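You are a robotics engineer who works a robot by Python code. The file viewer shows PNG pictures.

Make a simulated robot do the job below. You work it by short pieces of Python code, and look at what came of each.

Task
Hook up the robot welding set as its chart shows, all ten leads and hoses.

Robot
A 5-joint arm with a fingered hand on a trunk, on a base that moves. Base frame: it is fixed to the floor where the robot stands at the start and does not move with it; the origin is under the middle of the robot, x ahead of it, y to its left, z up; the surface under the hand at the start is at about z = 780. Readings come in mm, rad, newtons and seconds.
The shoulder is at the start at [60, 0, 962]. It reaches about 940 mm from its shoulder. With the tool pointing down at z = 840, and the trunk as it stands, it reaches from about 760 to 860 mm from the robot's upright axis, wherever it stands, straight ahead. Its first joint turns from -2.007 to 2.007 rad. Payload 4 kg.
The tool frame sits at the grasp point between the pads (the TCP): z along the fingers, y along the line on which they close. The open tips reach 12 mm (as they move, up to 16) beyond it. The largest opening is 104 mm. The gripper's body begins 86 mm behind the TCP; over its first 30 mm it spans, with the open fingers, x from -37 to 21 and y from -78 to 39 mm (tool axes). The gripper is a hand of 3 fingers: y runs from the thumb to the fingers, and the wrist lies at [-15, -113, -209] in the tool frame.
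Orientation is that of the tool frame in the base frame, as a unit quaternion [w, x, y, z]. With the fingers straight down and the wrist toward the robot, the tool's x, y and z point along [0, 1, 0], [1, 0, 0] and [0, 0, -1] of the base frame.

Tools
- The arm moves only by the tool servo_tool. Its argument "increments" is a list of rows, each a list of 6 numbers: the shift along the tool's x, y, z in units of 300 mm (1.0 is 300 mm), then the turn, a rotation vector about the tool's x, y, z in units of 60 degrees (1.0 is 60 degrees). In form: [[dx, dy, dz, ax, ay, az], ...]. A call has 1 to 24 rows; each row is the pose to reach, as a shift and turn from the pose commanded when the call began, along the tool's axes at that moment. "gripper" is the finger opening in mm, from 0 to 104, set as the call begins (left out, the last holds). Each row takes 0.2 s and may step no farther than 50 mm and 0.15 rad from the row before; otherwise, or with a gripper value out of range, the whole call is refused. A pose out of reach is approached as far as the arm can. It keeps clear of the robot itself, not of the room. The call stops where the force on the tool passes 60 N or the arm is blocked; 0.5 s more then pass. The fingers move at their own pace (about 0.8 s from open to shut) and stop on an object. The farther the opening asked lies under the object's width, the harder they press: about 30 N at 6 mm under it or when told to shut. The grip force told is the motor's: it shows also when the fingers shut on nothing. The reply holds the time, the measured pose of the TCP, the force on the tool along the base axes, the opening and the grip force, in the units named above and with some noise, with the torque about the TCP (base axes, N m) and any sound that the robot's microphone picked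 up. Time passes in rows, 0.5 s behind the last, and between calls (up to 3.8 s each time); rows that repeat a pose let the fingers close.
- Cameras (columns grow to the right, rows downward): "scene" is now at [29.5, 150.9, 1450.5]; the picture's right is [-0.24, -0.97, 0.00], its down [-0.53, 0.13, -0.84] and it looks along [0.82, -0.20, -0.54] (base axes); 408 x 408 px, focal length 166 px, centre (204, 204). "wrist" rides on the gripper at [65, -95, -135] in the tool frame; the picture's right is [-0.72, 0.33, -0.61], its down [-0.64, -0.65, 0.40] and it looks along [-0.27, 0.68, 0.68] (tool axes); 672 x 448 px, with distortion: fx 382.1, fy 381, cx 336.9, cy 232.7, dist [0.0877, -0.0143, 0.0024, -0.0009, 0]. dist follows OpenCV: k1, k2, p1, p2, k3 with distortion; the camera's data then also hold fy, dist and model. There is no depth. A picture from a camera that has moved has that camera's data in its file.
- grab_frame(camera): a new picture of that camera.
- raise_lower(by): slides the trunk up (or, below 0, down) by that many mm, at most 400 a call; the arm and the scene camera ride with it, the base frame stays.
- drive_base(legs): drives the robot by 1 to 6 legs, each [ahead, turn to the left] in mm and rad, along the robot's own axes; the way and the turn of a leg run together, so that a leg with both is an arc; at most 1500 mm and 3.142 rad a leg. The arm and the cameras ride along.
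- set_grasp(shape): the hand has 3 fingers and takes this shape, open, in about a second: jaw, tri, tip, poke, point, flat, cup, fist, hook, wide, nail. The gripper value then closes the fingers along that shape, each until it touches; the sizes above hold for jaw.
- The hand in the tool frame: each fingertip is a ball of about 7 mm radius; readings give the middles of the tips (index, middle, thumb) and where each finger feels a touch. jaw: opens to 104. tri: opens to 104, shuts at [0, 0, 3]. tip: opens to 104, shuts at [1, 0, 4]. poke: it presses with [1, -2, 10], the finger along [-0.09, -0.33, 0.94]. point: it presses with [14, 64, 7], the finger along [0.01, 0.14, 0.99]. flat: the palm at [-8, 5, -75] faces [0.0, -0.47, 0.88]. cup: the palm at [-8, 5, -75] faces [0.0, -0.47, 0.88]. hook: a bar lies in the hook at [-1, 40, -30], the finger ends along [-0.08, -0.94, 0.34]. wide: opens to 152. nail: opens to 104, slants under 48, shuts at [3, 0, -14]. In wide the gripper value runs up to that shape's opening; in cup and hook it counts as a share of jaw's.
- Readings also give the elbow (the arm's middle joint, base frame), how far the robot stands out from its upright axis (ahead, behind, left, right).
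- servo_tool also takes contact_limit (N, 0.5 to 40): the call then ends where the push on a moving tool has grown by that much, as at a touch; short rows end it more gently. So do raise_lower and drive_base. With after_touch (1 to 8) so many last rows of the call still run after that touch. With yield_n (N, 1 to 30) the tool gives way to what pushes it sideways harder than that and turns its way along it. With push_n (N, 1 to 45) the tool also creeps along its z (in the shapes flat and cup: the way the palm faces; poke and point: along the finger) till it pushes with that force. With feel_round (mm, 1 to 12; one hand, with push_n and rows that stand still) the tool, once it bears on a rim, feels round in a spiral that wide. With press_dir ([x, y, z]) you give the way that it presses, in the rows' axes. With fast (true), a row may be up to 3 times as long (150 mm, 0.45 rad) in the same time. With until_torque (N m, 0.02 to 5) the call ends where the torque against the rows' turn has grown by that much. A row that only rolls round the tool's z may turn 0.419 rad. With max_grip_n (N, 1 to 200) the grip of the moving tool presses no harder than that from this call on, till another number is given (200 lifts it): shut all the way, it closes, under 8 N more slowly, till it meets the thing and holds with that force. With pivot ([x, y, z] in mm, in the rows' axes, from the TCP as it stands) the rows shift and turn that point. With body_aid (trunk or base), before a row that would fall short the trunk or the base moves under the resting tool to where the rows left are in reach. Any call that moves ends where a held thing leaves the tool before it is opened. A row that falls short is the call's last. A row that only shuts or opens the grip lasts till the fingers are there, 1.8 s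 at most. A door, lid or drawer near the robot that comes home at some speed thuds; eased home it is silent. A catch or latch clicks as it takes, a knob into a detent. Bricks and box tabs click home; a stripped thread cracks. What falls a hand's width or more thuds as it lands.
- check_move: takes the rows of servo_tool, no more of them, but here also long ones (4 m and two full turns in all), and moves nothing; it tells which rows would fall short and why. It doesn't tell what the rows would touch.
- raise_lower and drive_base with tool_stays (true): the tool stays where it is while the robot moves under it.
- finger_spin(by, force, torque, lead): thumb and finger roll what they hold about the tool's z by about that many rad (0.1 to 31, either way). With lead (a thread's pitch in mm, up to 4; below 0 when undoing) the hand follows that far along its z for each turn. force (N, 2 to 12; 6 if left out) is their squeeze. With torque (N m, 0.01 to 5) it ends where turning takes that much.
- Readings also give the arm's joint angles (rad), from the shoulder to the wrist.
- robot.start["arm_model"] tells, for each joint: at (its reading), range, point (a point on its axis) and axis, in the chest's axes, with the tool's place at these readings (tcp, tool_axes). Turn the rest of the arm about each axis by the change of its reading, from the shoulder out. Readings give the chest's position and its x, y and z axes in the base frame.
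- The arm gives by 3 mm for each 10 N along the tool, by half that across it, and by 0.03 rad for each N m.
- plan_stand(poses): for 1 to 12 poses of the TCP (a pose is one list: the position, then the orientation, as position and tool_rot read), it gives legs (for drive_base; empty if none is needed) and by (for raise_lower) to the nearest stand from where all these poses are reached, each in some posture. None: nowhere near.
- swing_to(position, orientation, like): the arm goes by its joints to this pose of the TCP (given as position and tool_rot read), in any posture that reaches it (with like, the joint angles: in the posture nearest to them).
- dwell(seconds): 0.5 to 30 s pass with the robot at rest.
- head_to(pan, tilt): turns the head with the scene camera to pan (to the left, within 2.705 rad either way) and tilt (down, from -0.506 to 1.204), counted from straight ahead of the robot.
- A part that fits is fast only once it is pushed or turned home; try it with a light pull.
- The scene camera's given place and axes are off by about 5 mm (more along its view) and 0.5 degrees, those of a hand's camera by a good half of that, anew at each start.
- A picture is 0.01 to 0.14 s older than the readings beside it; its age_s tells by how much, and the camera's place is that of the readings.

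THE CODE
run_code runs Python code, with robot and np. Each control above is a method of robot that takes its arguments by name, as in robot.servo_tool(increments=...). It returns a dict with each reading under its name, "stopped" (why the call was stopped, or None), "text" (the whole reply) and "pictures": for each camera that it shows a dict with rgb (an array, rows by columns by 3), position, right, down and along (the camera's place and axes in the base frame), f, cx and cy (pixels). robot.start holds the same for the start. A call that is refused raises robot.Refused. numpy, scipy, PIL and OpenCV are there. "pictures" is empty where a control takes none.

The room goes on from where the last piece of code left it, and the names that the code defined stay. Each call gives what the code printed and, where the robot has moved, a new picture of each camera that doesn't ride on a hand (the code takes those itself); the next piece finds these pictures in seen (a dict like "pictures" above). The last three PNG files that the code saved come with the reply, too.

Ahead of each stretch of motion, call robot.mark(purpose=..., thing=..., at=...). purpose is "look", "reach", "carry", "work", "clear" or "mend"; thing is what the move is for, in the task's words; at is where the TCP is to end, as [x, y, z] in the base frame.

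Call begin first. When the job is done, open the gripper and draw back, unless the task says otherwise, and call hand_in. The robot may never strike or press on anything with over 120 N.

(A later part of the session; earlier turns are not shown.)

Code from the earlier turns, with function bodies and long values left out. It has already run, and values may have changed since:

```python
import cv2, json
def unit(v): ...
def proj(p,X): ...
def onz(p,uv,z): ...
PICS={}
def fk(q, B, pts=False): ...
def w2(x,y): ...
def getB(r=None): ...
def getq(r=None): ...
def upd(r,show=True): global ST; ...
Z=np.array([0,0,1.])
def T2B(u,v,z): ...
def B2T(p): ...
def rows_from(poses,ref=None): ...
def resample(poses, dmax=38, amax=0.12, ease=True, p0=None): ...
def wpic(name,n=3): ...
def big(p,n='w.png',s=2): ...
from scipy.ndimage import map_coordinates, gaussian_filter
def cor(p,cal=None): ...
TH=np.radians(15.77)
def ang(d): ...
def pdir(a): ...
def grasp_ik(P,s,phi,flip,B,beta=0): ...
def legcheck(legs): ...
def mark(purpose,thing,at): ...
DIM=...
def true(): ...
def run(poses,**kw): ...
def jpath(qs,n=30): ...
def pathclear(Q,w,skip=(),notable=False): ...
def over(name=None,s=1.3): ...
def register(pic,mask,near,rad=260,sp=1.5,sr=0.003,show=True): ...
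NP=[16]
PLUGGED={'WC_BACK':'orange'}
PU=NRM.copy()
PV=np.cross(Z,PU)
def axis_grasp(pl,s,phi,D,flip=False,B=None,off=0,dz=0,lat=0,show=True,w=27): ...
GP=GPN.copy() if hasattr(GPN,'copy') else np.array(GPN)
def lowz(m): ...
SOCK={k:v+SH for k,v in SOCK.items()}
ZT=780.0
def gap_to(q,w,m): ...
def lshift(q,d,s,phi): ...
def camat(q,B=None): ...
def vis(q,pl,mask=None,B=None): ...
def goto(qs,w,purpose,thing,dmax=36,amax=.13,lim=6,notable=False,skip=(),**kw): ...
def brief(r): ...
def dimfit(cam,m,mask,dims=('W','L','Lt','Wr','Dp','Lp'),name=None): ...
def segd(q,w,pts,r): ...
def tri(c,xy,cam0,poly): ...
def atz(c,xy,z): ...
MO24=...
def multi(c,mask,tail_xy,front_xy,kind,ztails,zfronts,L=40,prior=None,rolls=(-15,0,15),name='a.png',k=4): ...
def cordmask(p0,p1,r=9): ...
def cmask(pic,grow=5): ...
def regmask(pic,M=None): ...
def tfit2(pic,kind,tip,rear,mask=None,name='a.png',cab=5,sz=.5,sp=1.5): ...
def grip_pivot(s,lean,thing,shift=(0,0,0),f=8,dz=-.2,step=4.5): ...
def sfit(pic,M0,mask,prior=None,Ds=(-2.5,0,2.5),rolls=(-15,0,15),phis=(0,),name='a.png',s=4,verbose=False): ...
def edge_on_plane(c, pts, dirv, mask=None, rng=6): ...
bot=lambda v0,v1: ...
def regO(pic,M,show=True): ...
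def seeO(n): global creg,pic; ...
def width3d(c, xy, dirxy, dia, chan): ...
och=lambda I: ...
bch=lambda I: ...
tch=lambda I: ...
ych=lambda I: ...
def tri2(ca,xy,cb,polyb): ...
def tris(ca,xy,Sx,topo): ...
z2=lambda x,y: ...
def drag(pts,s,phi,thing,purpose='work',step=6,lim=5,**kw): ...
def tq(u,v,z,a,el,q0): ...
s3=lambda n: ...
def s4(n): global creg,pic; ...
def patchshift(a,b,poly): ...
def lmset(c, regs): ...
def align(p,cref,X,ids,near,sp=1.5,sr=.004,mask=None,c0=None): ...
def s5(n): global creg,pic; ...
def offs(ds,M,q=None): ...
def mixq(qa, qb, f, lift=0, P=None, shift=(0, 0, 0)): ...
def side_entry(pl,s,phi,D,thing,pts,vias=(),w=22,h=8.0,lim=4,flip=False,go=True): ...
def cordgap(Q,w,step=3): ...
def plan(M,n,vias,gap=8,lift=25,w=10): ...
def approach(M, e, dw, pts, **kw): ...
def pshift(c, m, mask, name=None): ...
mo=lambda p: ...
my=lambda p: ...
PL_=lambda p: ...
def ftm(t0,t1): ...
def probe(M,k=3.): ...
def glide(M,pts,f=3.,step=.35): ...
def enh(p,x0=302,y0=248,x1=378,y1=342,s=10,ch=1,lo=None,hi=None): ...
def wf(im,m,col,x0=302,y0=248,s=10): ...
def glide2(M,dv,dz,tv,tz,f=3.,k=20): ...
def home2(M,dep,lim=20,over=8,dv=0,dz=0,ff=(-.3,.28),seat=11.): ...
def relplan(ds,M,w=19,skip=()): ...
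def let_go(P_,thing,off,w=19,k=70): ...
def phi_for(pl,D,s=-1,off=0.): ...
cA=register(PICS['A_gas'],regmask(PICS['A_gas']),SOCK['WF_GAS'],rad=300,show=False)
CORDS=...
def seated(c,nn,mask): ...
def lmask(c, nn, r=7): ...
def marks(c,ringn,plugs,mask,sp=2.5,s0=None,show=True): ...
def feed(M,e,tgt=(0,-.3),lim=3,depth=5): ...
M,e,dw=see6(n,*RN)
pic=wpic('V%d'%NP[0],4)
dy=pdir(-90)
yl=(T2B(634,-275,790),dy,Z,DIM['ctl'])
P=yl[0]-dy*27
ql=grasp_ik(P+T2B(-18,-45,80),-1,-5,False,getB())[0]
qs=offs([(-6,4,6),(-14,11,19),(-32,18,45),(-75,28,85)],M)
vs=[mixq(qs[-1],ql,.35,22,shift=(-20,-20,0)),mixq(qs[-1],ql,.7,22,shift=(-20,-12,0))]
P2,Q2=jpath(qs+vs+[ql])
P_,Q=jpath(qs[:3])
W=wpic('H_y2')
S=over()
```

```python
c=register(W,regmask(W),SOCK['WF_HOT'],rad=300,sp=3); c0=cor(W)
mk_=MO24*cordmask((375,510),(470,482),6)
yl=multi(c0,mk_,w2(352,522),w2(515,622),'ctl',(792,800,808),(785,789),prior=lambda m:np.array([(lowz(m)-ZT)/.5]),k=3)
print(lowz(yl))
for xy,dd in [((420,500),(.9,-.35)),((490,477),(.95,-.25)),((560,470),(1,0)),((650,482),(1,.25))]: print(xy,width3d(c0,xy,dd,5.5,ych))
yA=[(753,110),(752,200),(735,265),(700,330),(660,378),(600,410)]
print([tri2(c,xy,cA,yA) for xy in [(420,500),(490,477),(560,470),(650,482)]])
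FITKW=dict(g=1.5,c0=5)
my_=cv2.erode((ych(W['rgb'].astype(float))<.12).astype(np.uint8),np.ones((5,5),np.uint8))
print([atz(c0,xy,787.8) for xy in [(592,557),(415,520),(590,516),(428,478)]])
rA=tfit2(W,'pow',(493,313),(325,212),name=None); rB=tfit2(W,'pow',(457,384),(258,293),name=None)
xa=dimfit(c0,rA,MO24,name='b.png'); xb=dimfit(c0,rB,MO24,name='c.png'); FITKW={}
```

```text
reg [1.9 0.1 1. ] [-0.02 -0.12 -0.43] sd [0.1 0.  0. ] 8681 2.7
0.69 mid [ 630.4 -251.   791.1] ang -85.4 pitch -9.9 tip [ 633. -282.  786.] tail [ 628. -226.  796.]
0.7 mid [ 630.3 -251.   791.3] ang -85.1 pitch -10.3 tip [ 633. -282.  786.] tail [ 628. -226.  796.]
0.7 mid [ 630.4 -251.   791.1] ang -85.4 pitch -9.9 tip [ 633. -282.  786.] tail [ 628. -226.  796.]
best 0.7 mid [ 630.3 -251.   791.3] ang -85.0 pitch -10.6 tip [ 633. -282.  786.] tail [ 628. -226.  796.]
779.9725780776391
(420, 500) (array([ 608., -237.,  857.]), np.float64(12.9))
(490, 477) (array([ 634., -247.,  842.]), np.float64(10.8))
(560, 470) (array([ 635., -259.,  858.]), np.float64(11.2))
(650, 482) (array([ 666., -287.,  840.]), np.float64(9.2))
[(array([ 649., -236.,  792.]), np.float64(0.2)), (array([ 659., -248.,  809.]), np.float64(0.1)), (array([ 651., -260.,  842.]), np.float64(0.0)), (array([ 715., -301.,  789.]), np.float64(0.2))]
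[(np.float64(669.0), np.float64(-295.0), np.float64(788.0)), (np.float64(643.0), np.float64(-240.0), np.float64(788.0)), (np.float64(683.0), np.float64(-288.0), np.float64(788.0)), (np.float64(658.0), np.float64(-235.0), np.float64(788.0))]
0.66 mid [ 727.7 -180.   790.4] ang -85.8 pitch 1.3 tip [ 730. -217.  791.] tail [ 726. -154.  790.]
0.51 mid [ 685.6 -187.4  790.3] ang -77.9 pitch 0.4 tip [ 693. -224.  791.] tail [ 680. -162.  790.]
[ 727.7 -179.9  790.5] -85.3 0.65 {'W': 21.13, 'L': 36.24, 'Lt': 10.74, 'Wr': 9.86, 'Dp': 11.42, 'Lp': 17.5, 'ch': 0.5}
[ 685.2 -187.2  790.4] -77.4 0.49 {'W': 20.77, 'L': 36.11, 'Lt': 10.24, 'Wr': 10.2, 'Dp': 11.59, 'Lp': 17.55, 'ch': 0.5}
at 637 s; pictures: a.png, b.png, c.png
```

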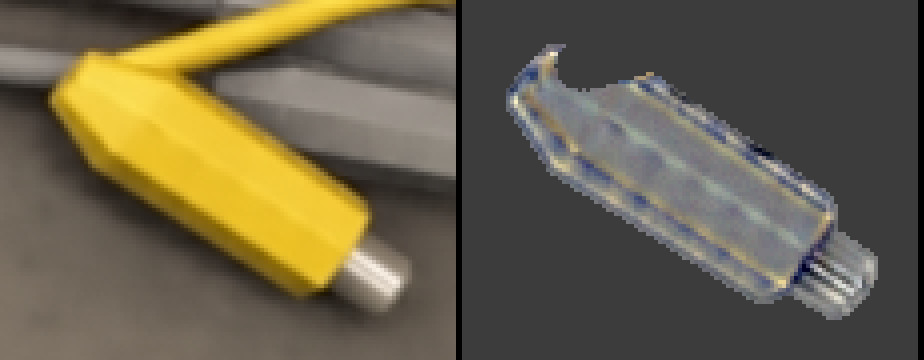

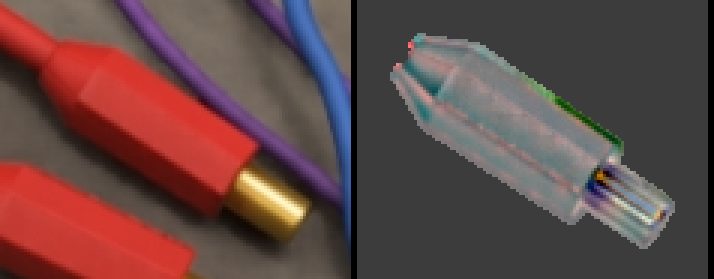

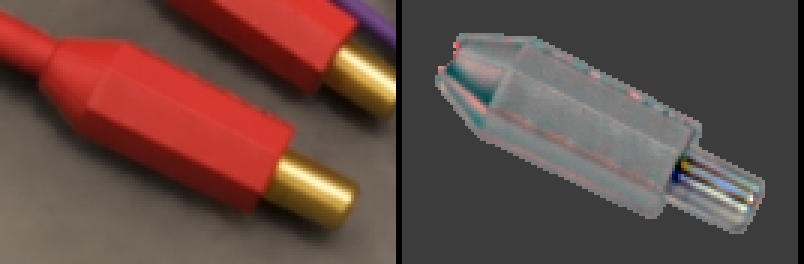

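```python
DIM['pow'].update(W=20.95,L=36.2,Lt=10.3,Wr=10.1,Dp=11.55,Lp=17.5)
topo=[(636,-236),(655,-242),(672,-252),(688,-268),(702,-286),(714,-308),(720,-335)]
print([tris(c,xy,S,topo) for xy in [(420,500),(490,477),(560,470),(650,482),(690,497)]])
cH=register(PICS['H_g4'],regmask(PICS['H_g4']),SOCK['WF_GAS'],rad=400,show=False)
for nm in ('H_g1b','H_g1'): pass
from scipy.interpolate import splprep,splev
def ridge(c,pts,chan,w=5):
    P=np.array([w2(*p) for p in pts],float); t,u=splprep(P.T,s=0,k=min(3,len(P)-1)); X=np.array(splev(np.linspace(0,1,40),t)).T; Tn=np.array(splev(np.linspace(0,1,40),t,der=1)).T; I=chan(c['rgb'].astype(float)); out=[]
    for x,d in zip(X,Tn):
        d=unit(d); nn=np.array([-d[1],d[0]]); ts=np.arange(-w,w+.1,.25); v=map_coordinates(I,[x[1]+nn[1]*ts,x[0]+nn[0]*ts],order=1); v=np.maximum(v-(v.max()+v.min())/2,0); out.append(x+nn*(ts*v).sum()/v.sum())
    return np.array(out)
ra=ridge(c,[(385,508),(420,500),(490,477),(560,470),(650,482),(690,497)],ych,7); rb=ridge(cA,[(753,125),(752,200),(735,262),(700,330),(660,378),(600,410)],ych,5)
XB=onz(cA,rb,700); XB=np.vstack([np.linspace(a,b,8) for a,b in zip(XB[:-1],XB[1:])])
print([tri(c,tuple(x*2+.5),cA,XB) for x in ra[::4]]); print(B2T(c['position']),B2T(cA['position']),B2T(S['position']))
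```

```text
[(array([ 628., -235.,  828.]), np.float64(0.1)), (array([ 661., -248.,  806.]), np.float64(0.2)), (array([ 681., -266.,  804.]), np.float64(0.1)), (array([ 704., -297.,  801.]), np.float64(0.1)), (array([ 712., -315.,  799.]), np.float64(0.0))]
[(array([ 647., -230.,  779.]), np.float64(0.0)), (array([ 650., -235.,  790.]), np.float64(0.1)), (array([ 736., -246.,  669.]), np.float64(0.0)), (array([ 723., -252.,  711.]), np.float64(0.0)), (array([ 661., -251.,  814.]), np.float64(0.0)), (array([ 704., -265.,  769.]), np.float64(0.0)), (array([ 704., -274.,  780.]), np.float64(0.0)), (array([ 710., -286.,  781.]), np.float64(0.0)), (array([ 716., -298.,  782.]), np.float64(0.1)), (array([ 716., -308.,  791.]), np.float64(0.0))]
[ 519.447 -234.077 1005.381] [ 614.26  -366.258 1097.287] [ 334.032 -187.437 1778.6  ]
at 637 s; pictures: none, as the robot has not moved
```

```python
Pg=T2B(530,25,783); fake=(Pg,pdir(-30),Z,DIM['ctl'])
for dd in [(30,-30,80),(20,-45,75),(40,-40,90)]:
    qx,e,an=grasp_ik(Pg+T2B(*dd),-1,-5,False,getB()); print(dd,round(an),qx.round(2),proj(camat(qx),np.array([T2B(505,45,783),T2B(490,10,783),T2B(545,0,783),T2B(575,-70,783),T2B(510,120,783)])).round(0).tolist())
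ql=grasp_ik(Pg+T2B(22,-38,75),-1,-5,False,getB())[0]; vs=[mixq(getq(),ql,.5,8)]
P_,Q=jpath(vs+[ql]); print(pathclear(Q,18),min(segd(x,18,[(834,62,987),(760,80,930),(690,110,860),(640,130,820),(680,150,820),(760,50,830),(834,27,841)],3) for x in Q[::3]))
goto(vs+[ql],16,'reach','grey lead'); W=wpic('H_gr'); big(W); S=over()
```

```text
(30, -30, 80) -46 [-1.23  1.1   2.2  -0.81  0.14] [[148.0, 276.0], [125.0, 348.0], [239.0, 340.0], [320.0, 453.0], [135.0, 161.0]]
(20, -45, 75) -47 [-1.23  1.12  2.24 -0.87  0.14] [[165.0, 246.0], [146.0, 311.0], [252.0, 308.0], [331.0, 415.0], [150.0, 137.0]]
(40, -40, 90) -48 [-1.2   1.07  2.23 -0.8   0.14] [[117.0, 273.0], [93.0, 344.0], [212.0, 333.0], [294.0, 440.0], [102.0, 157.0]]
[('table', 70.0, (0, 60)), ('WF_HOT', 181.8, (6, 0)), ('WF_COLD', 184.4, (6, 4))] (130.5, 6)
path [('table', 70.0, (0, 60)), ('WF_HOT', 182.3, (6, 0)), ('WF_COLD', 184.8, (6, 4))]
t 638.2 stop None T [ 583.  -151.1  858.4] F [ 0.5 -1.1  0.3] w 15.9 ff 0.0 q [-0.9   1.12  2.44 -1.06  0.15]
    out of reach, approached as far as the arm can: row 6 (row 6: the arm would meet the robot's body; short by 37.0 mm and 0.105 rad)
at 638 s; pictures: scene, w.png, o2.png
```

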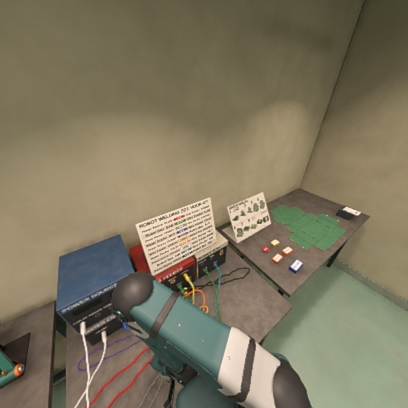

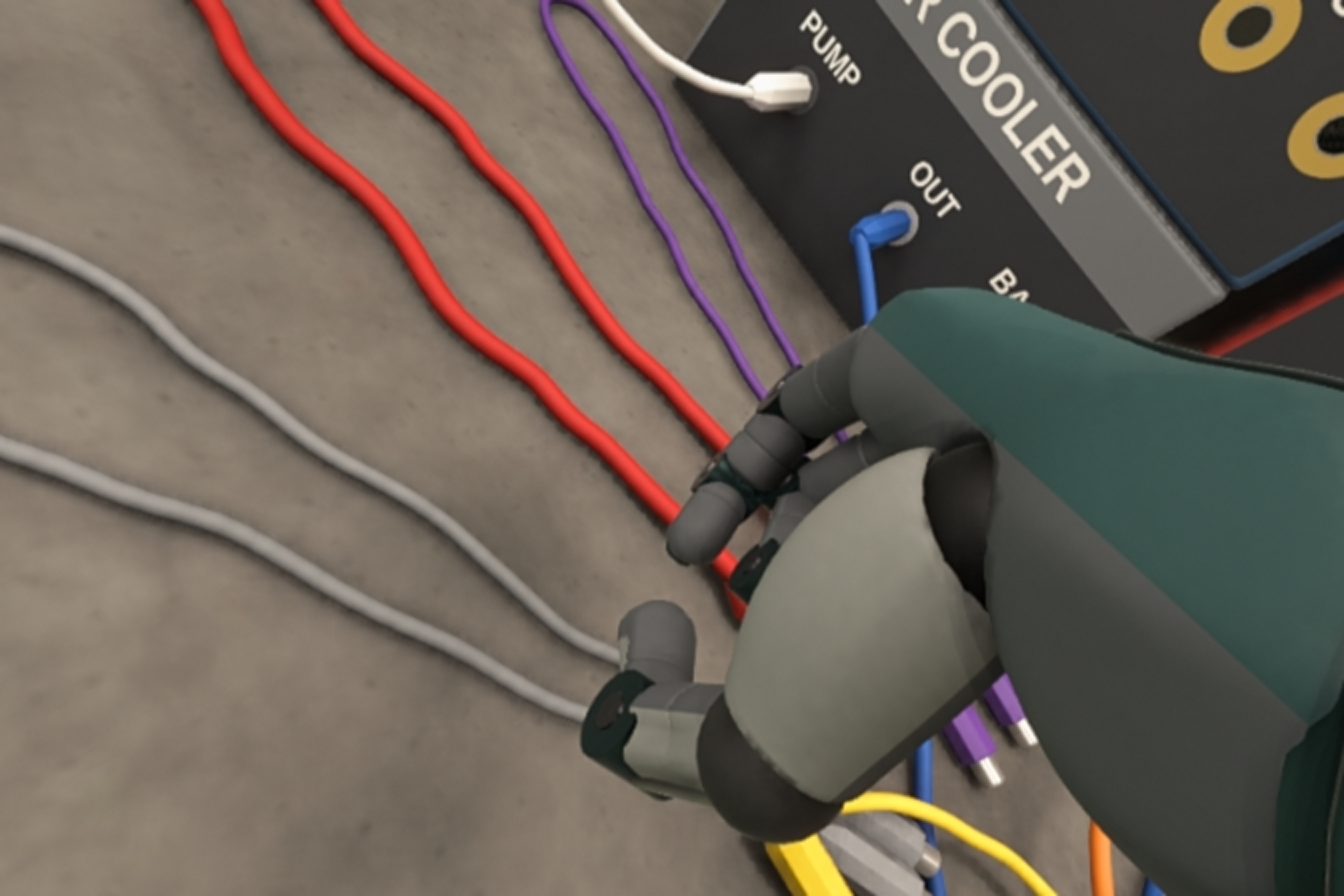

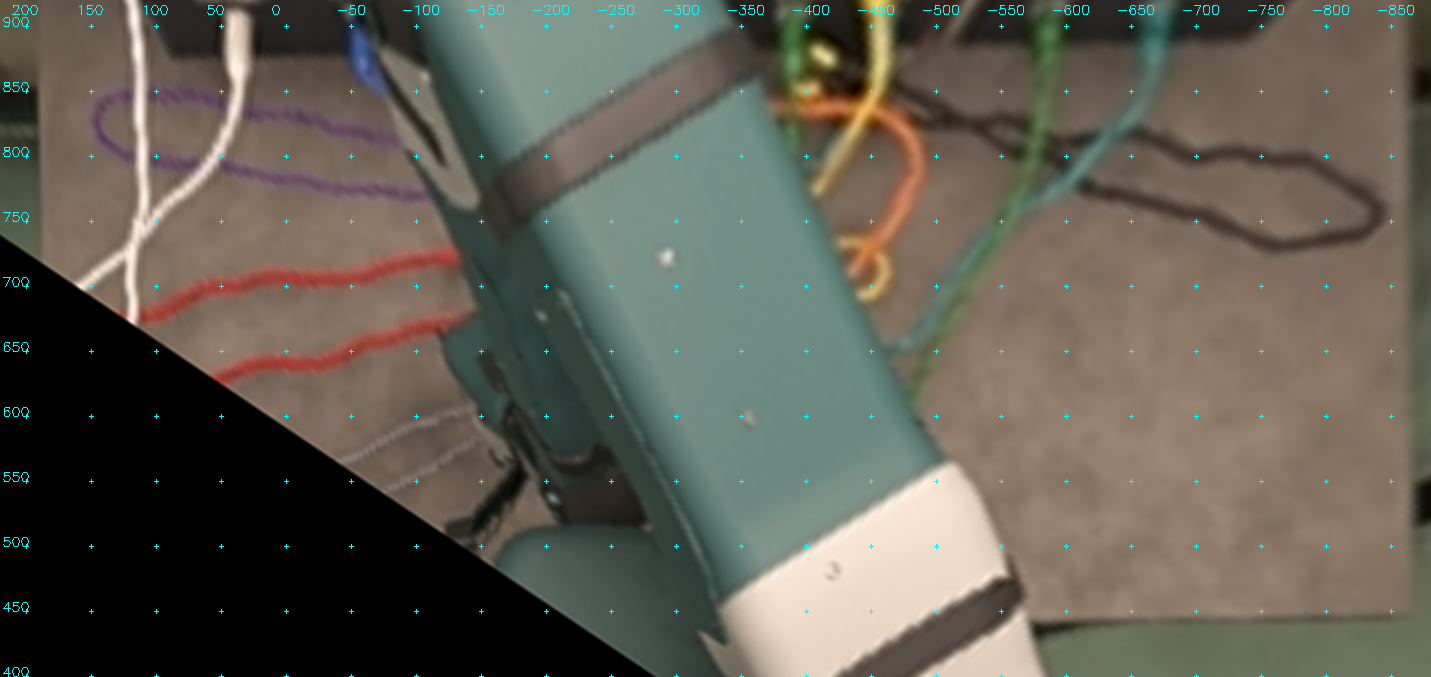

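```python
legs=[[0.,float(np.radians(36))]]; legcheck(legs)
mark('reach','grey lead',T2B(540,0,860)); r=upd(robot.drive_base(legs=legs),False); brief(r); print(B2T(np.r_[getB()[:2],0]),np.degrees(getB()[2]-TH))
def chk(qs):
    B=getB(); P=[fk(q,B) for q in qs]; r=robot.check_move(increments=rows_from(P,fk(getq(),B))); print(r['text'][:600])
chk([grasp_ik(T2B(*p),-1,0,False,getB())[0] for p in [(500,10,850),(530,25,788),(520,100,790),(530,170,790),(560,-80,788),(590,-130,788),(520,-150,788)]])
W=wpic('H_gr2'); big(W); S=over()
```

```text
max u 253.9451756116543 legs 506.3966282455347 532.2488930957443 arm ('table', 85.3, 0)
t 640.2 stop None T [418.2  11.5 858.7] F [ 0.3 -0.1  0.3] w 15.9 ff 0.0 q [-0.9   1.12  2.43 -1.06  0.14]
[ 253.796 -318.67     0.   ] 16.43022808635227
every row is in reach
fingertips at the last pose, as now bent (base frame): [[552.0, 8.0, 787.0], [548.0, -14.0, 820.0], [532.0, -14.0, 788.0]]
at 640 s; pictures: scene, w.png, o2.png
```

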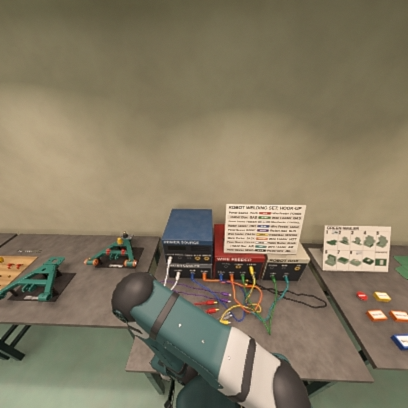

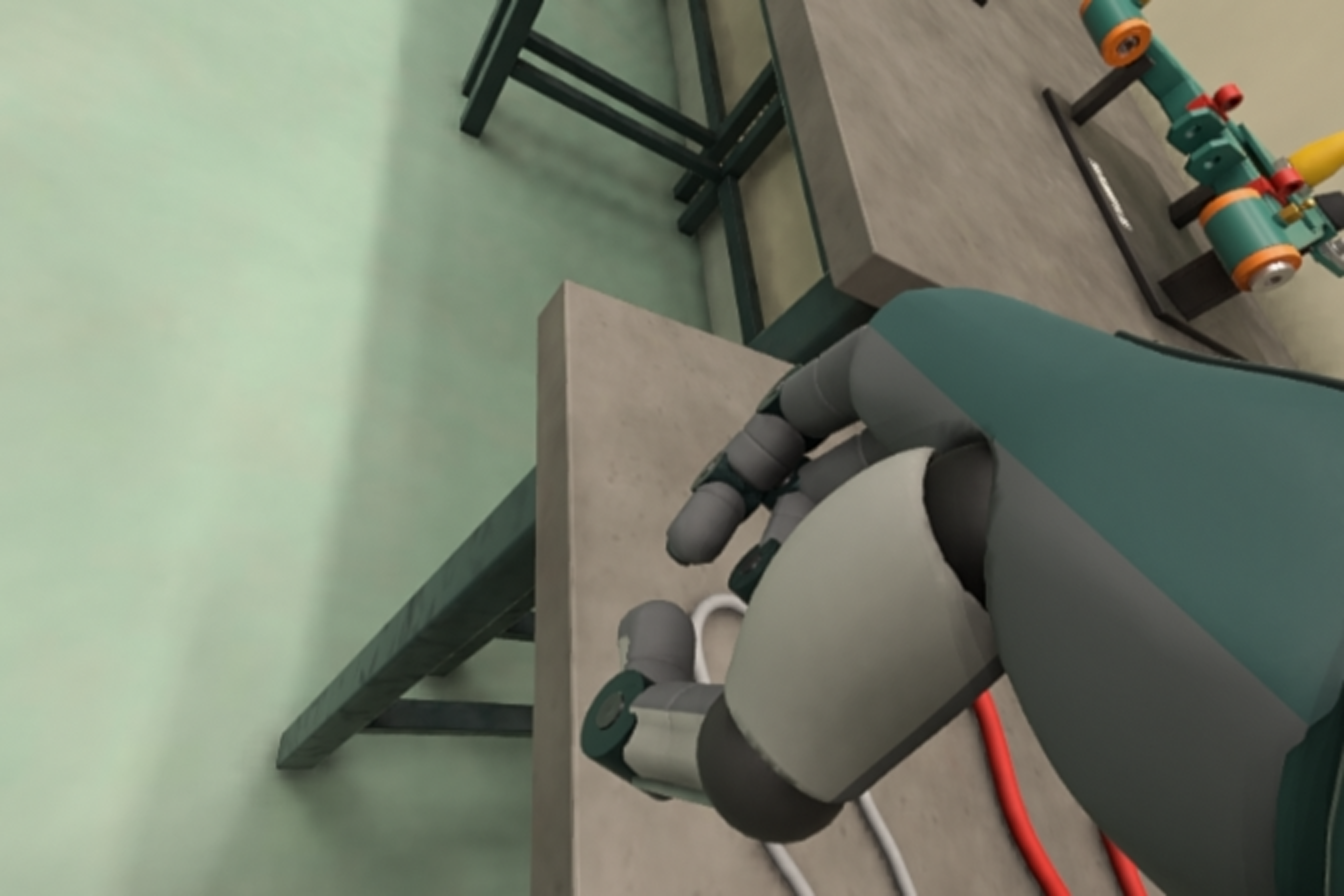

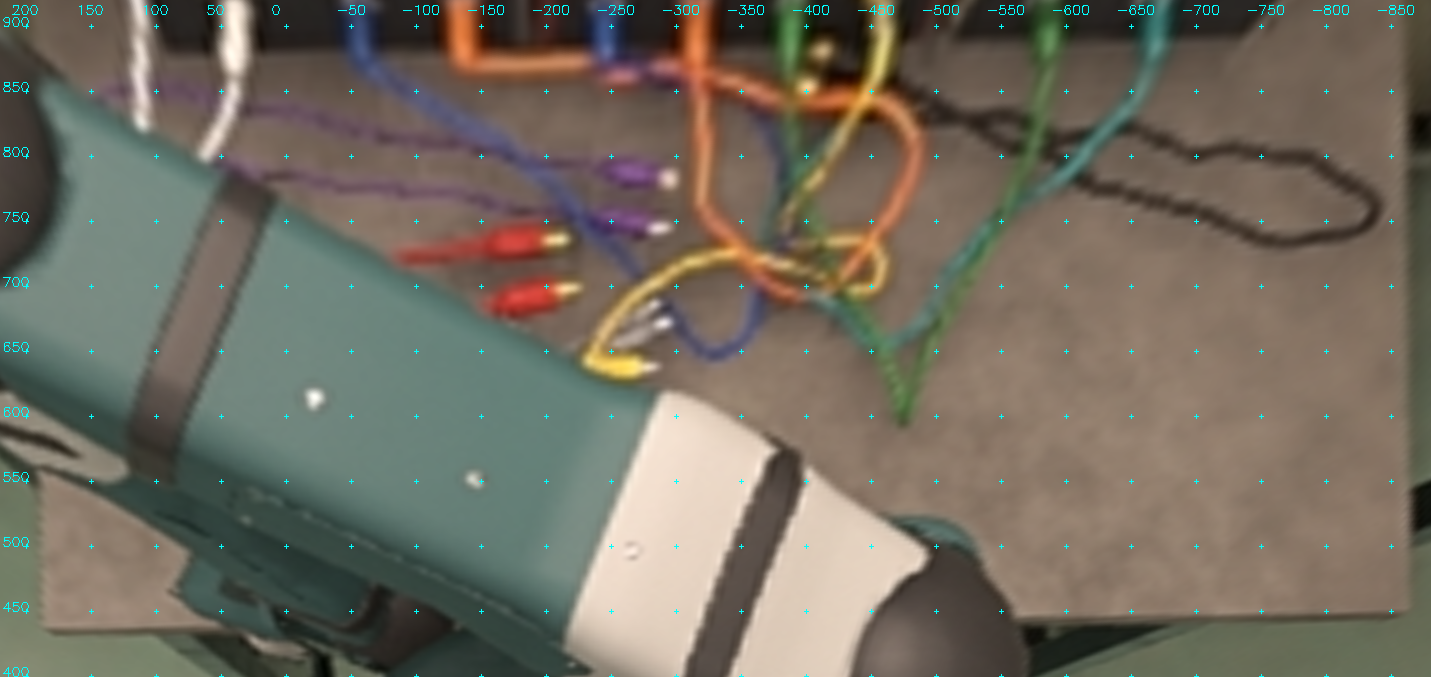

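```python
c=cor(W); print([atz(c,xy,782.5) for xy in [(698,640),(705,610),(725,601),(745,608),(775,850),(805,892),(866,800),(908,892)]])
c1=cor(PICS['H_gr']); print([atz(c1,xy,782.5) for xy in [(0,235),(130,295),(240,388),(420,505),(600,650)]],[atz(c1,xy,782.5) for xy in [(0,448),(215,522),(420,630),(570,712)]])
ql=grasp_ik(T2B(540,-12,850),-1,5,False,getB())[0]; print(proj(camat(ql),np.array([T2B(505,45,783),T2B(490,10,783),T2B(545,0,783),T2B(530,25,783)])).round(0).tolist())
goto([ql],15,'reach','grey lead',dmax=30); W=wpic('H_gr3'); big(W)
```

```text
[(np.float64(487.0), np.float64(36.0), np.float64(782.0)), (np.float64(491.0), np.float64(48.0), np.float64(782.0)), (np.float64(501.0), np.float64(53.0), np.float64(782.0)), (np.float64(511.0), np.float64(51.0), np.float64(782.0)), (np.float64(510.0), np.float64(-32.0), np.float64(782.0)), (np.float64(520.0), np.float64(-44.0), np.float64(782.0)), (np.float64(557.0), np.float64(-17.0), np.float64(782.0)), (np.float64(569.0), np.float64(-46.0), np.float64(782.0))]
[(np.float64(535.0), np.float64(31.0), np.float64(782.0)), (np.float64(554.0), np.float64(7.0), np.float64(782.0)), (np.float64(565.0), np.float64(-29.0), np.float64(782.0)), (np.float64(592.0), np.float64(-85.0), np.float64(782.0)), (np.float64(618.0), np.float64(-156.0), np.float64(782.0))] [(np.float64(510.0), np.float64(-29.0), np.float64(782.0)), (np.float64(540.0), np.float64(-66.0), np.float64(782.0)), (np.float64(570.0), np.float64(-119.0), np.float64(782.0)), (np.float64(596.0), np.float64(-166.0), np.float64(782.0))]
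[[203.0, 218.0], [170.0, 275.0], [267.0, 303.0], [244.0, 259.0]]
path [('table', 62.0, (0, 30)), ('WC_PUMP', 258.3, (19, 30)), ('PS_COOLER', 264.8, (36, 30))]
t 641.7 stop None T [542.9 -14.1 838.2] F [ 0.  -0.7  0.3] w 15.9 ff 0.0 q [-0.58  1.14  2.3  -0.96 -0.14]
at 642 s; pictures: scene, w.png
```

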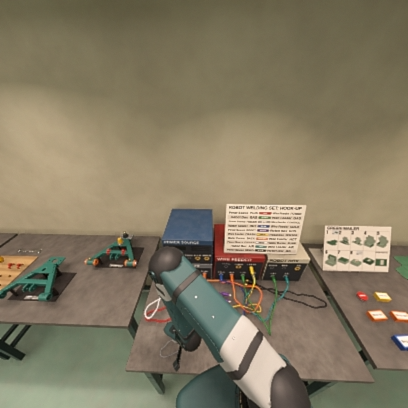

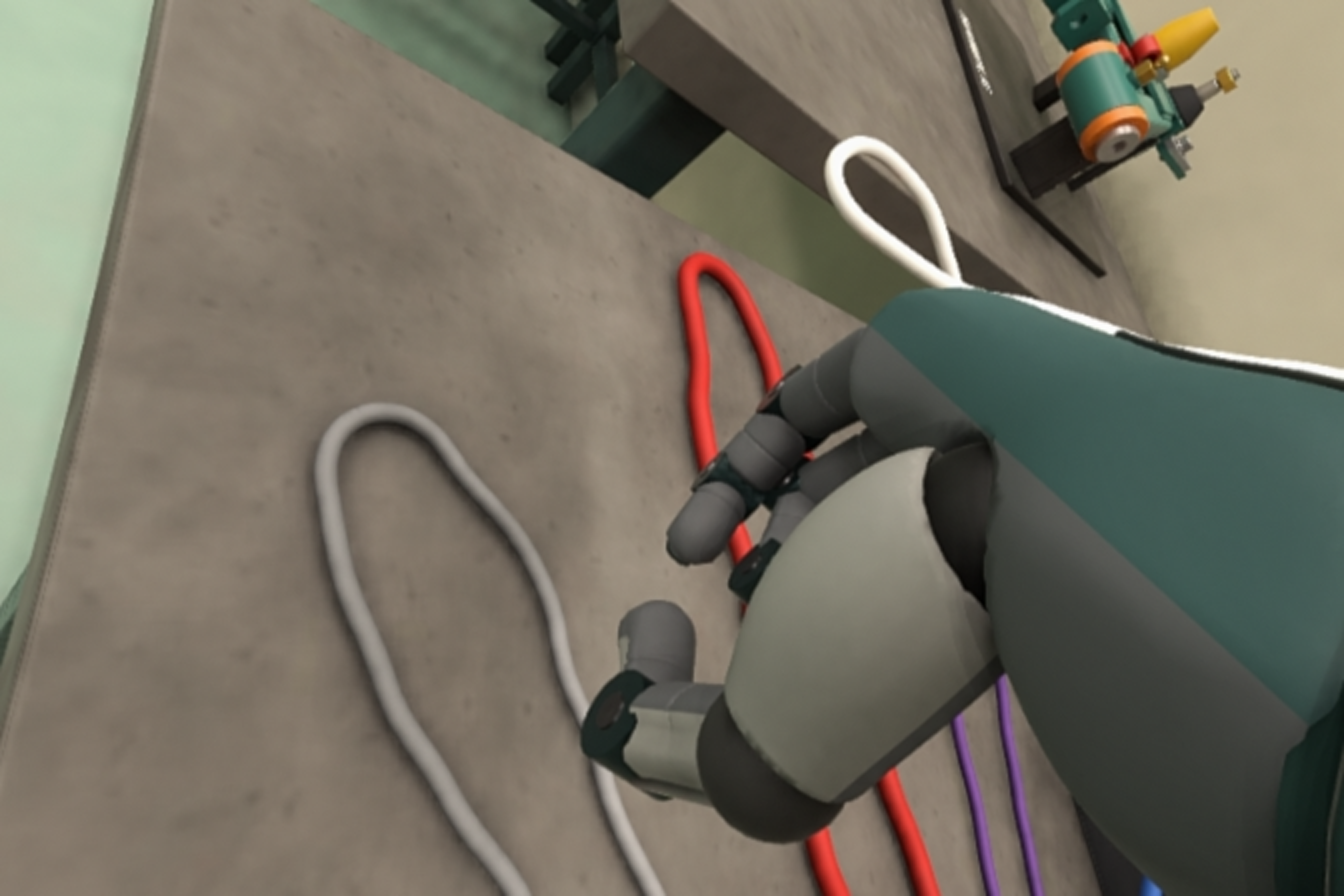

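```python
c=cor(W); pts=[onz(c,[w2(*xy)],782.4)[0] for xy in [(380,412),(430,432),(470,483),(515,535)]]; print([B2T(p).round(0).tolist() for p in pts],ang(pts[3]-pts[1]))
Pc=pts[2]; ph=-5; qg,e,an=grasp_ik(Pc+Z*5.2,-1,ph,False,getB()); print(an)
qs=[lshift(qg,Z*16,-1,ph),lshift(qg,Z*4,-1,ph),lshift(qg,-Z*2.5,-1,ph)]
P_,Q=jpath(qs[:1]); mark('reach','grey lead',fk(qg,getB())[0]); run(resample(P_,22,.1),gripper=15)
P_,Q=jpath(qs[1:]); r=run(resample(P_,4,.05),contact_limit=3.5); print('left',B2T(fk(qg,getB())[0]-true()[0]).round(1))
r=upd(robot.servo_tool(increments=[[0]*6]*4,gripper=0,max_grip_n=12),False); brief(r)
W=wpic('H_gr4'); big(W)
```

```text
[[500.0, 52.0, 782.0], [515.0, 50.0, 782.0], [527.0, 36.0, 782.0], [542.0, 22.0, 782.0]] -44.58044540655202
-42.16828449212078
t 643.2 stop None T [526.7  34.2 786.4] F [0.9 0.1 0.3] w 15.9 ff 0.0 q [-0.67  1.29  2.1  -0.9   0.14]
t 645.1 stop stopped in row 6: the force on the tool changed by as much a T [529.   37.  773.3] F [-0.9  0.9  2.6] w 14.7 ff 0.1 q [-0.66  1.34  2.06 -0.91  0.15]
    touch: [[2.1, 14.6, -7.0], -, [-2.3, -8.8, -6.7]]
left [-1.1 -1.7 -0.2]
t 646.5 stop None T [528.7  36.6 773.1] F [-0.1 -0.5  1.9] w 0.0 ff 11.8 q [-0.66  1.34  2.06 -0.91  0.15]
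    touch: [[3.6, 2.7, -6.8], -, [-0.7, -7.6, -7.3]]
at 647 s; pictures: scene, w.png
```

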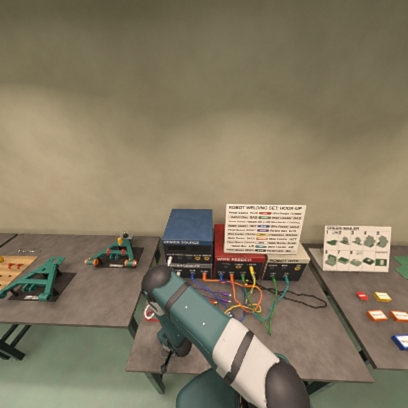

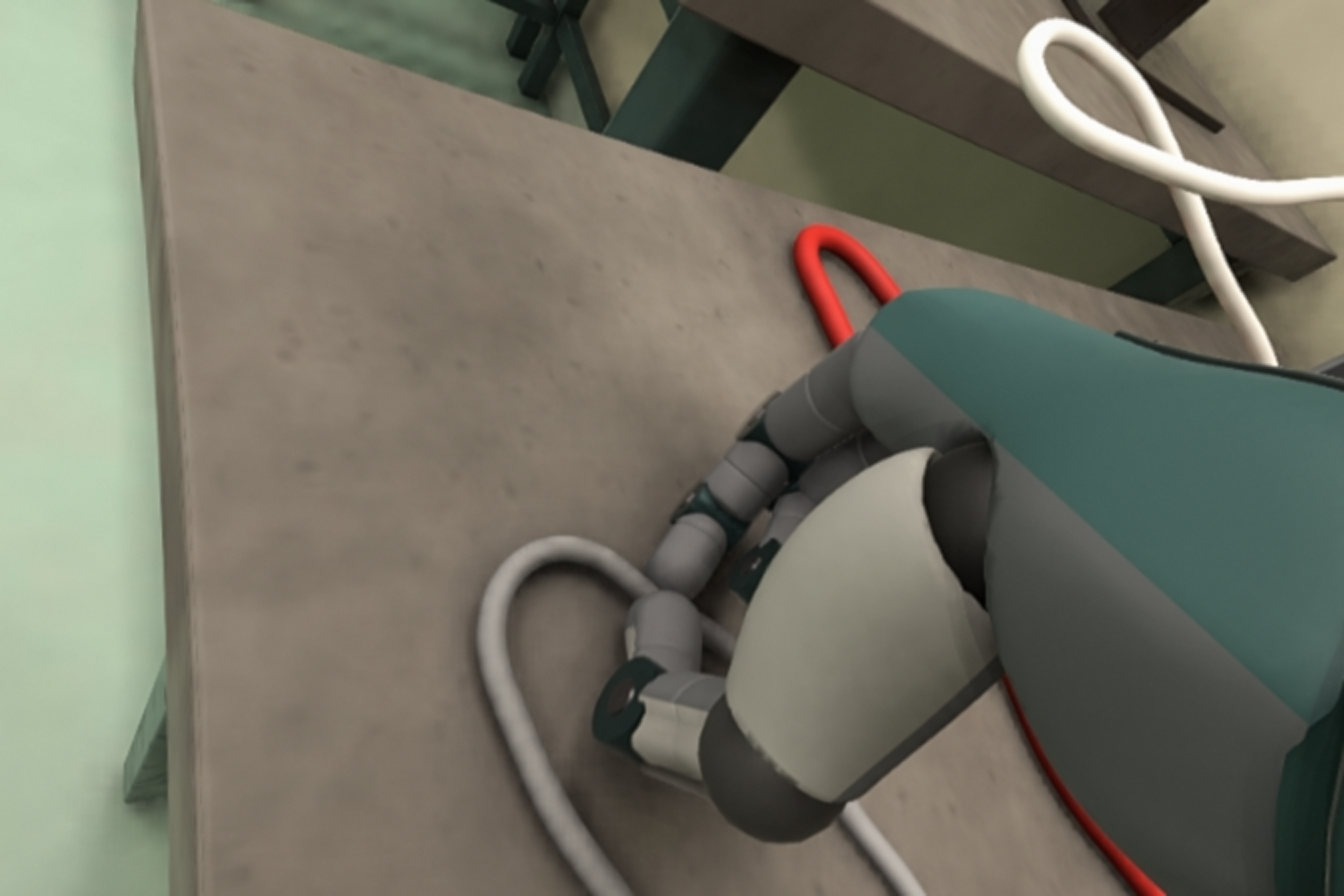

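```python
G=B2T(fk(getq(),getB())[0]+fk(getq(),getB())[1]@GP); print(G)
r=drag([(G[0]-2,G[1]+20,G[2]+1.5),(G[0]-4,G[1]+80,G[2]+2.5),(G[0],G[1]+143,G[2]+2.5)],-1,-5,'grey lead',purpose='carry',step=14,lim=0,g=-3)
W=wpic('H_gr5'); big(W); S=over()
```

```text
[526.866  37.354 788.094]
path [('table', 0.1, (0, 0)), ('WC_PUMP', 252.1, (36, 0)), ('WC_OUT', 270.4, (36, 0))]
t 649.5 stop None T [527.  180.2 774.4] F [-0.1 -0.7  1.5] w 0.0 ff 11.7 q [-0.83  1.34  1.7  -0.55  0.15]
    touch: [[5.3, 4.3, -5.5], -, -]
at 649 s; pictures: scene, w.png, o2.png
```

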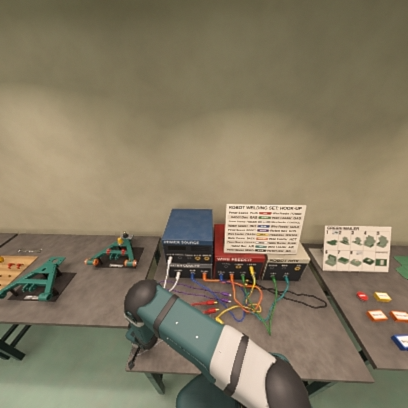

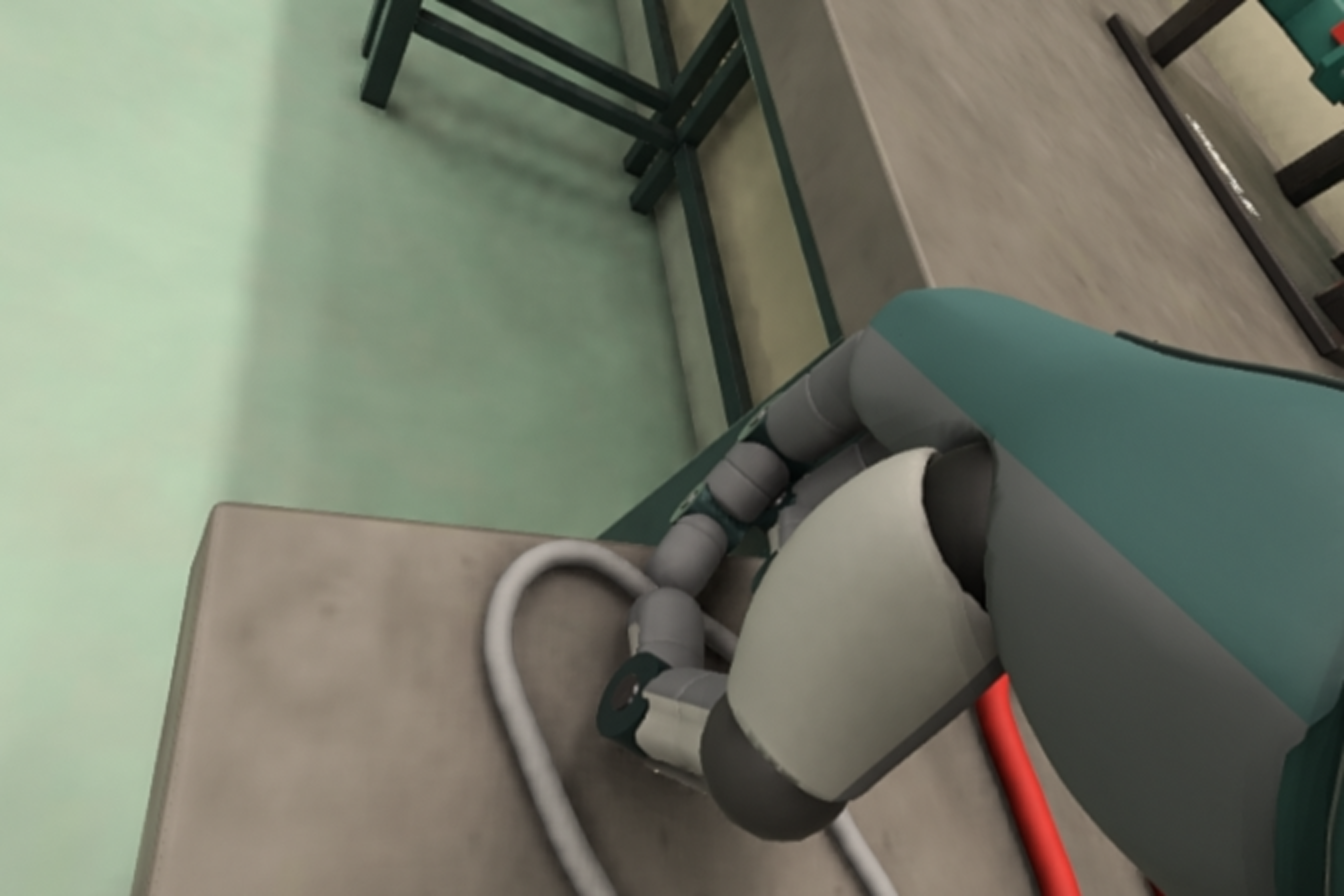

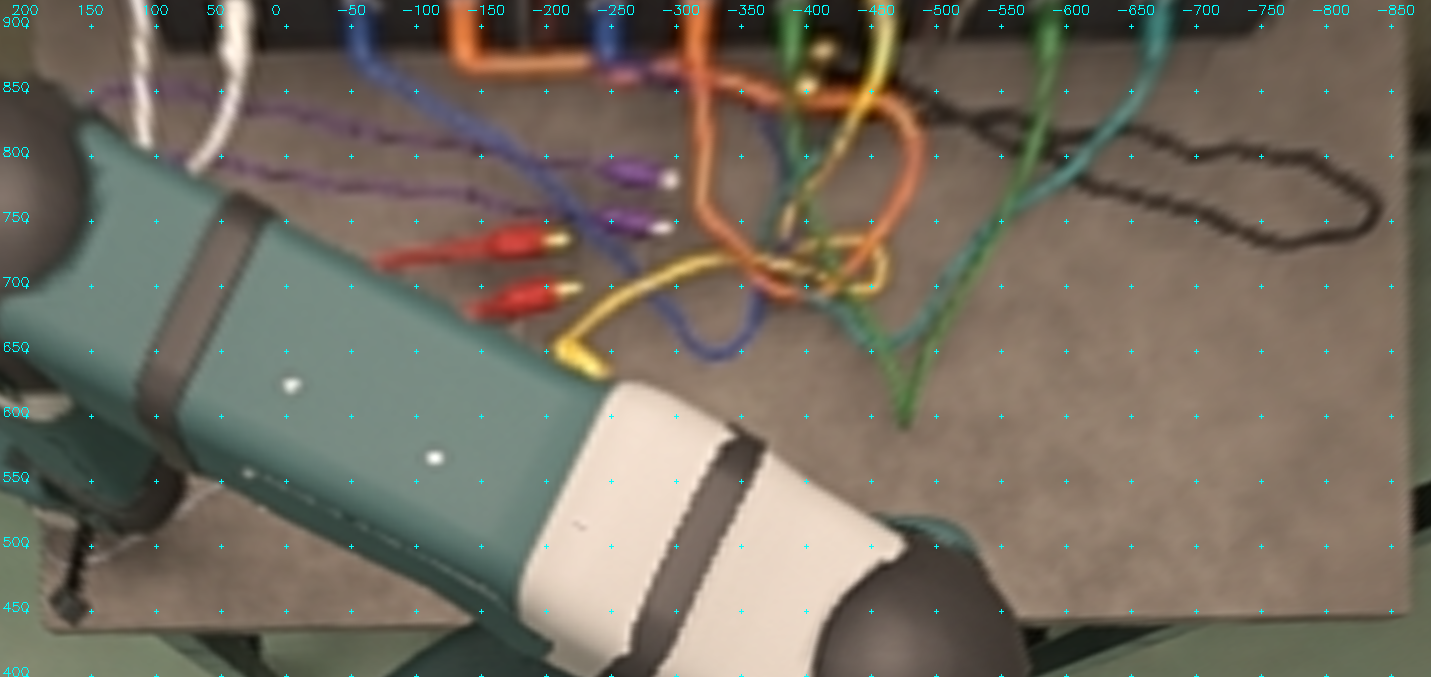

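```python
q=getq(); q1=lshift(q,Z*14,-1,-5); ql=grasp_ik(T2B(610,-255,872),-1,-5,False,getB())[0]; vs=[lshift(q,Z*40+T2B(5,-25,0),-1,-5),mixq(q,ql,.5,48)]
print(proj(camat(ql),np.array([T2B(630,-245,790),T2B(650,-212,795),T2B(600,-130,788),T2B(590,-100,788)])).round(0).tolist())
mark('clear','grey lead',fk(q1,getB())[0]); p,R=true(); run([(p,R),(p+Z*1.5,R),(p+Z*6,R),(p+Z*13,R)],gripper=18,max_grip_n=200)
goto(vs+[ql],24,'reach','yellow plug'); W=wpic('H_y3'); big(W); S=over()
```

```text
[[265.0, 307.0], [239.0, 250.0], [41.0, 233.0], [-47.0, 209.0]]
t 651.4 stop None T [527.3 179.4 786. ] F [-0.3 -0.6  0.2] w 18.1 ff 0.1 q [-0.83  1.31  1.73 -0.54  0.15]
path [('table', 14.0, (24, 0)), ('WF_COLD', 183.6, (6, 89)), ('WC_BACK', 189.4, (6, 78))]
t 654.8 stop None T [ 610.9 -254.6  860.9] F [ 0.2 -0.8 -0.3] w 22.9 ff 0.0 q [ 0.19  1.15  2.5  -1.17  0.15]
at 655 s; pictures: scene, w.png, o2.png
```

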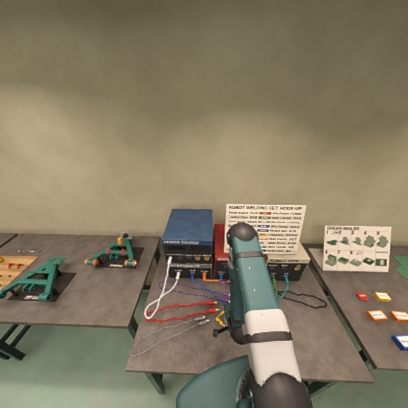

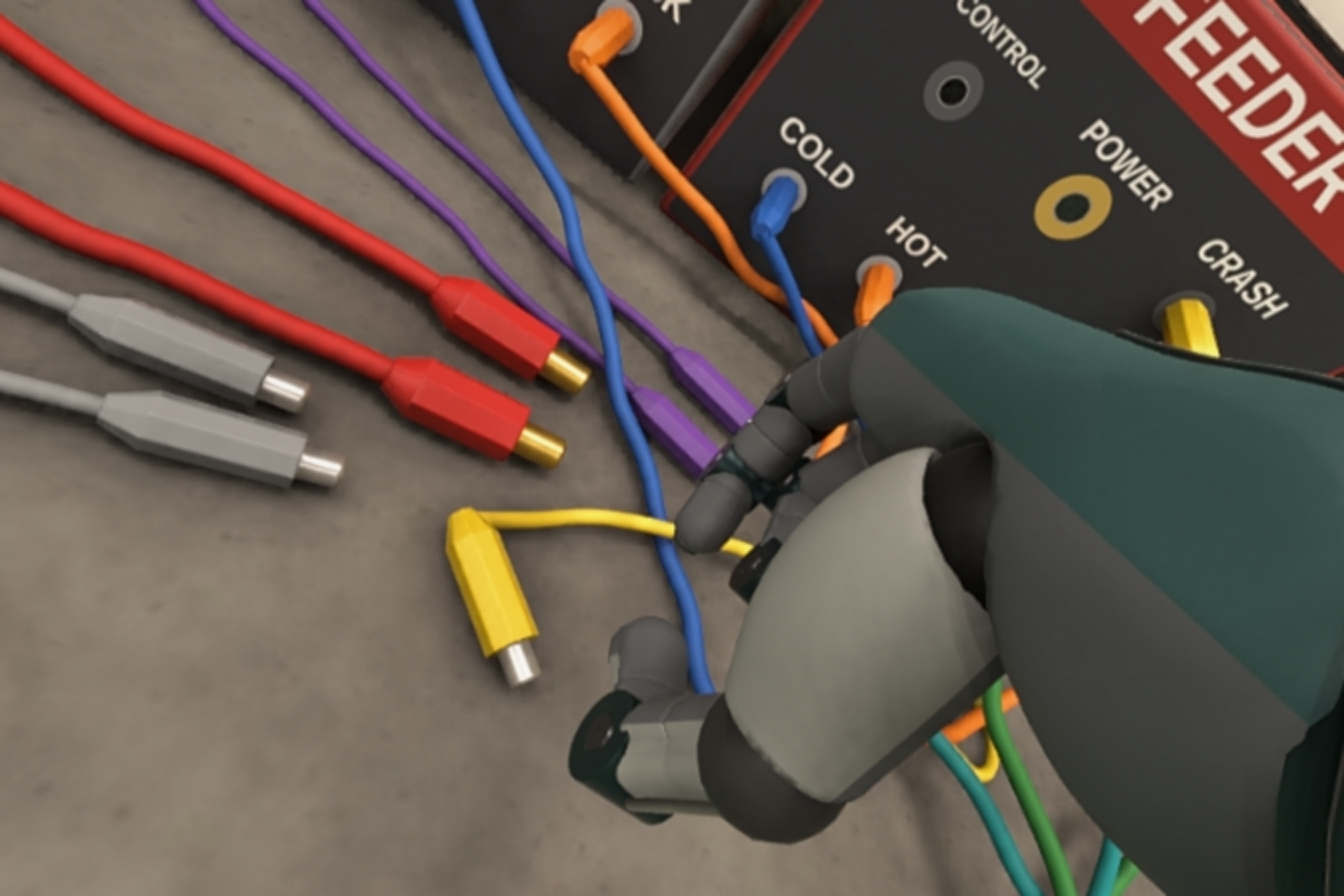

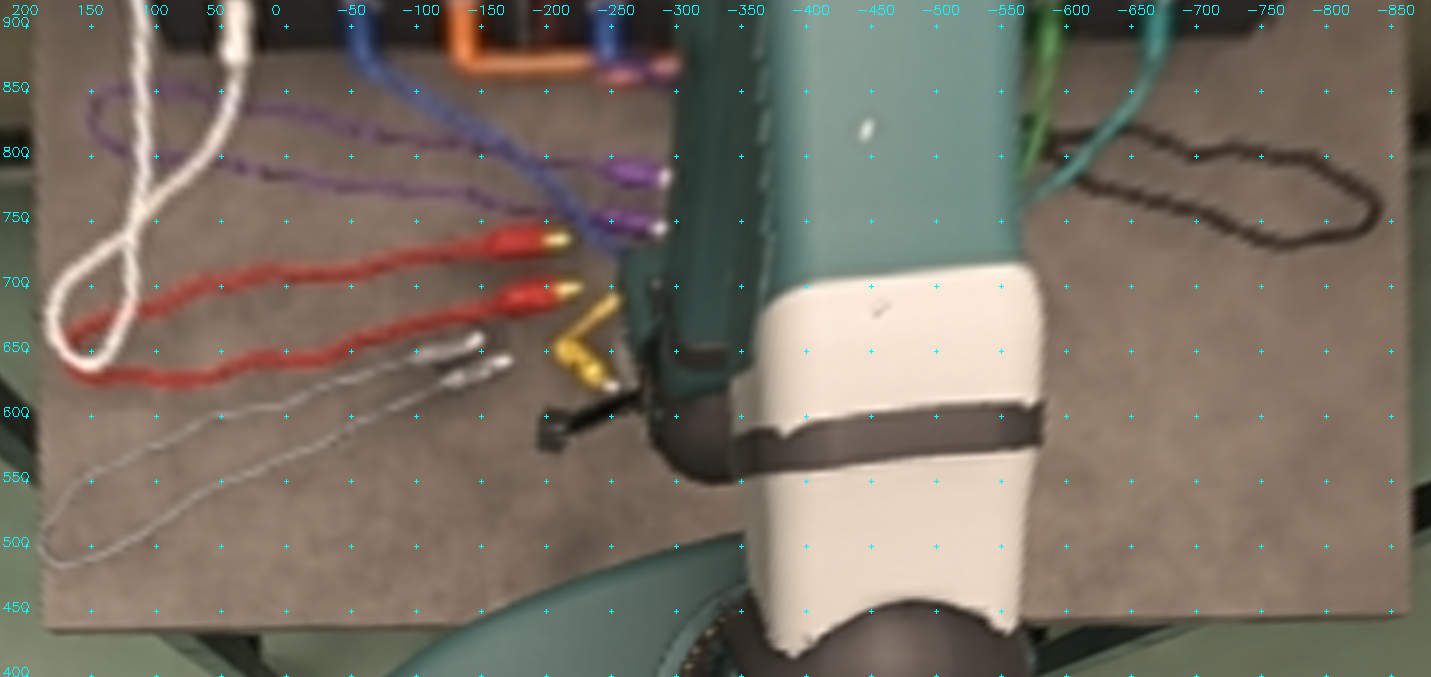

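```python
c0=cor(W); c=register(W,regmask(W),SOCK['WF_HOT'],rad=300,sp=3); SHB=c['position']-c0['position']
mk_=MO24*cordmask((480,519),(580,518),6)
yl=multi(c0,mk_,w2(463,513),w2(522,680),'ctl',(789,797,806),(785,789),prior=lambda m:np.array([(lowz(m)-ZT)/.5]),k=3)
for ph in (-20,-10,0,10,20): qx,_=axis_grasp(yl,-1,ph,28,w=24); print('    ',gap_to(qx,24,yl))
```

```text
reg [1.8 0.  1. ] [-0.12 -0.01 -0.28] sd [0.1 0.  0. ] 10595 2.6
0.74 mid [ 634.5 -228.   788. ] ang -128.8 pitch -0.6 tip [ 615. -252.  788.] tail [ 651. -208.  788.]
0.74 mid [ 634.5 -228.   788.1] ang -128.8 pitch -0.6 tip [ 615. -252.  788.] tail [ 651. -208.  788.]
0.74 mid [ 634.5 -228.   788.1] ang -128.8 pitch -0.6 tip [ 615. -252.  788.] tail [ 651. -208.  788.]
best 0.74 mid [ 634.6 -228.   788. ] ang -128.8 pitch -0.6 tip [ 615. -252.  788.] tail [ 651. -208.  788.]
phi -20 e 0.0 q [ 0.14  1.32  2.18 -0.75  1.  ] ytilt -22.8 tips [[654.0, -233.0, 780.0], [626.0, -211.0, 796.0]] [('table', -7.4, 0), ('WF_COLD', 151.6, 11)]
     (-0.5, 14)
phi -10 e 0.0 q [ 0.14  1.25  2.11 -0.42  0.92] ytilt -29.4 tips [[653.0, -232.0, 778.0], [626.0, -212.0, 798.0]] [('table', -9.5, 2), ('WF_COLD', 141.6, 11)]
     (2.4, 14)
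phi 0 e 0.0 q [ 0.14  1.23  2.   -0.1   0.82] ytilt -36.5 tips [[652.0, -231.0, 776.0], [628.0, -213.0, 800.0]] [('table', -13.6, 2), ('WF_COLD', 131.3, 41)]
     (2.6, 24)
phi 10 e 0.0 q [0.14 1.26 1.85 0.21 0.71] ytilt -44.3 tips [[650.0, -230.0, 774.0], [629.0, -214.0, 802.0]] [('table', -18.0, 2), ('WF_COLD', 121.1, 41)]
     (2.6, 24)
phi 20 e 0.0 q [0.13 1.33 1.66 0.52 0.58] ytilt -53.3 tips [[648.0, -229.0, 772.0], [631.0, -215.0, 804.0]] [('table', -22.4, 2), ('WF', 95.5, 60)]
     (2.6, 24)
at 655 s; pictures: a.png
```

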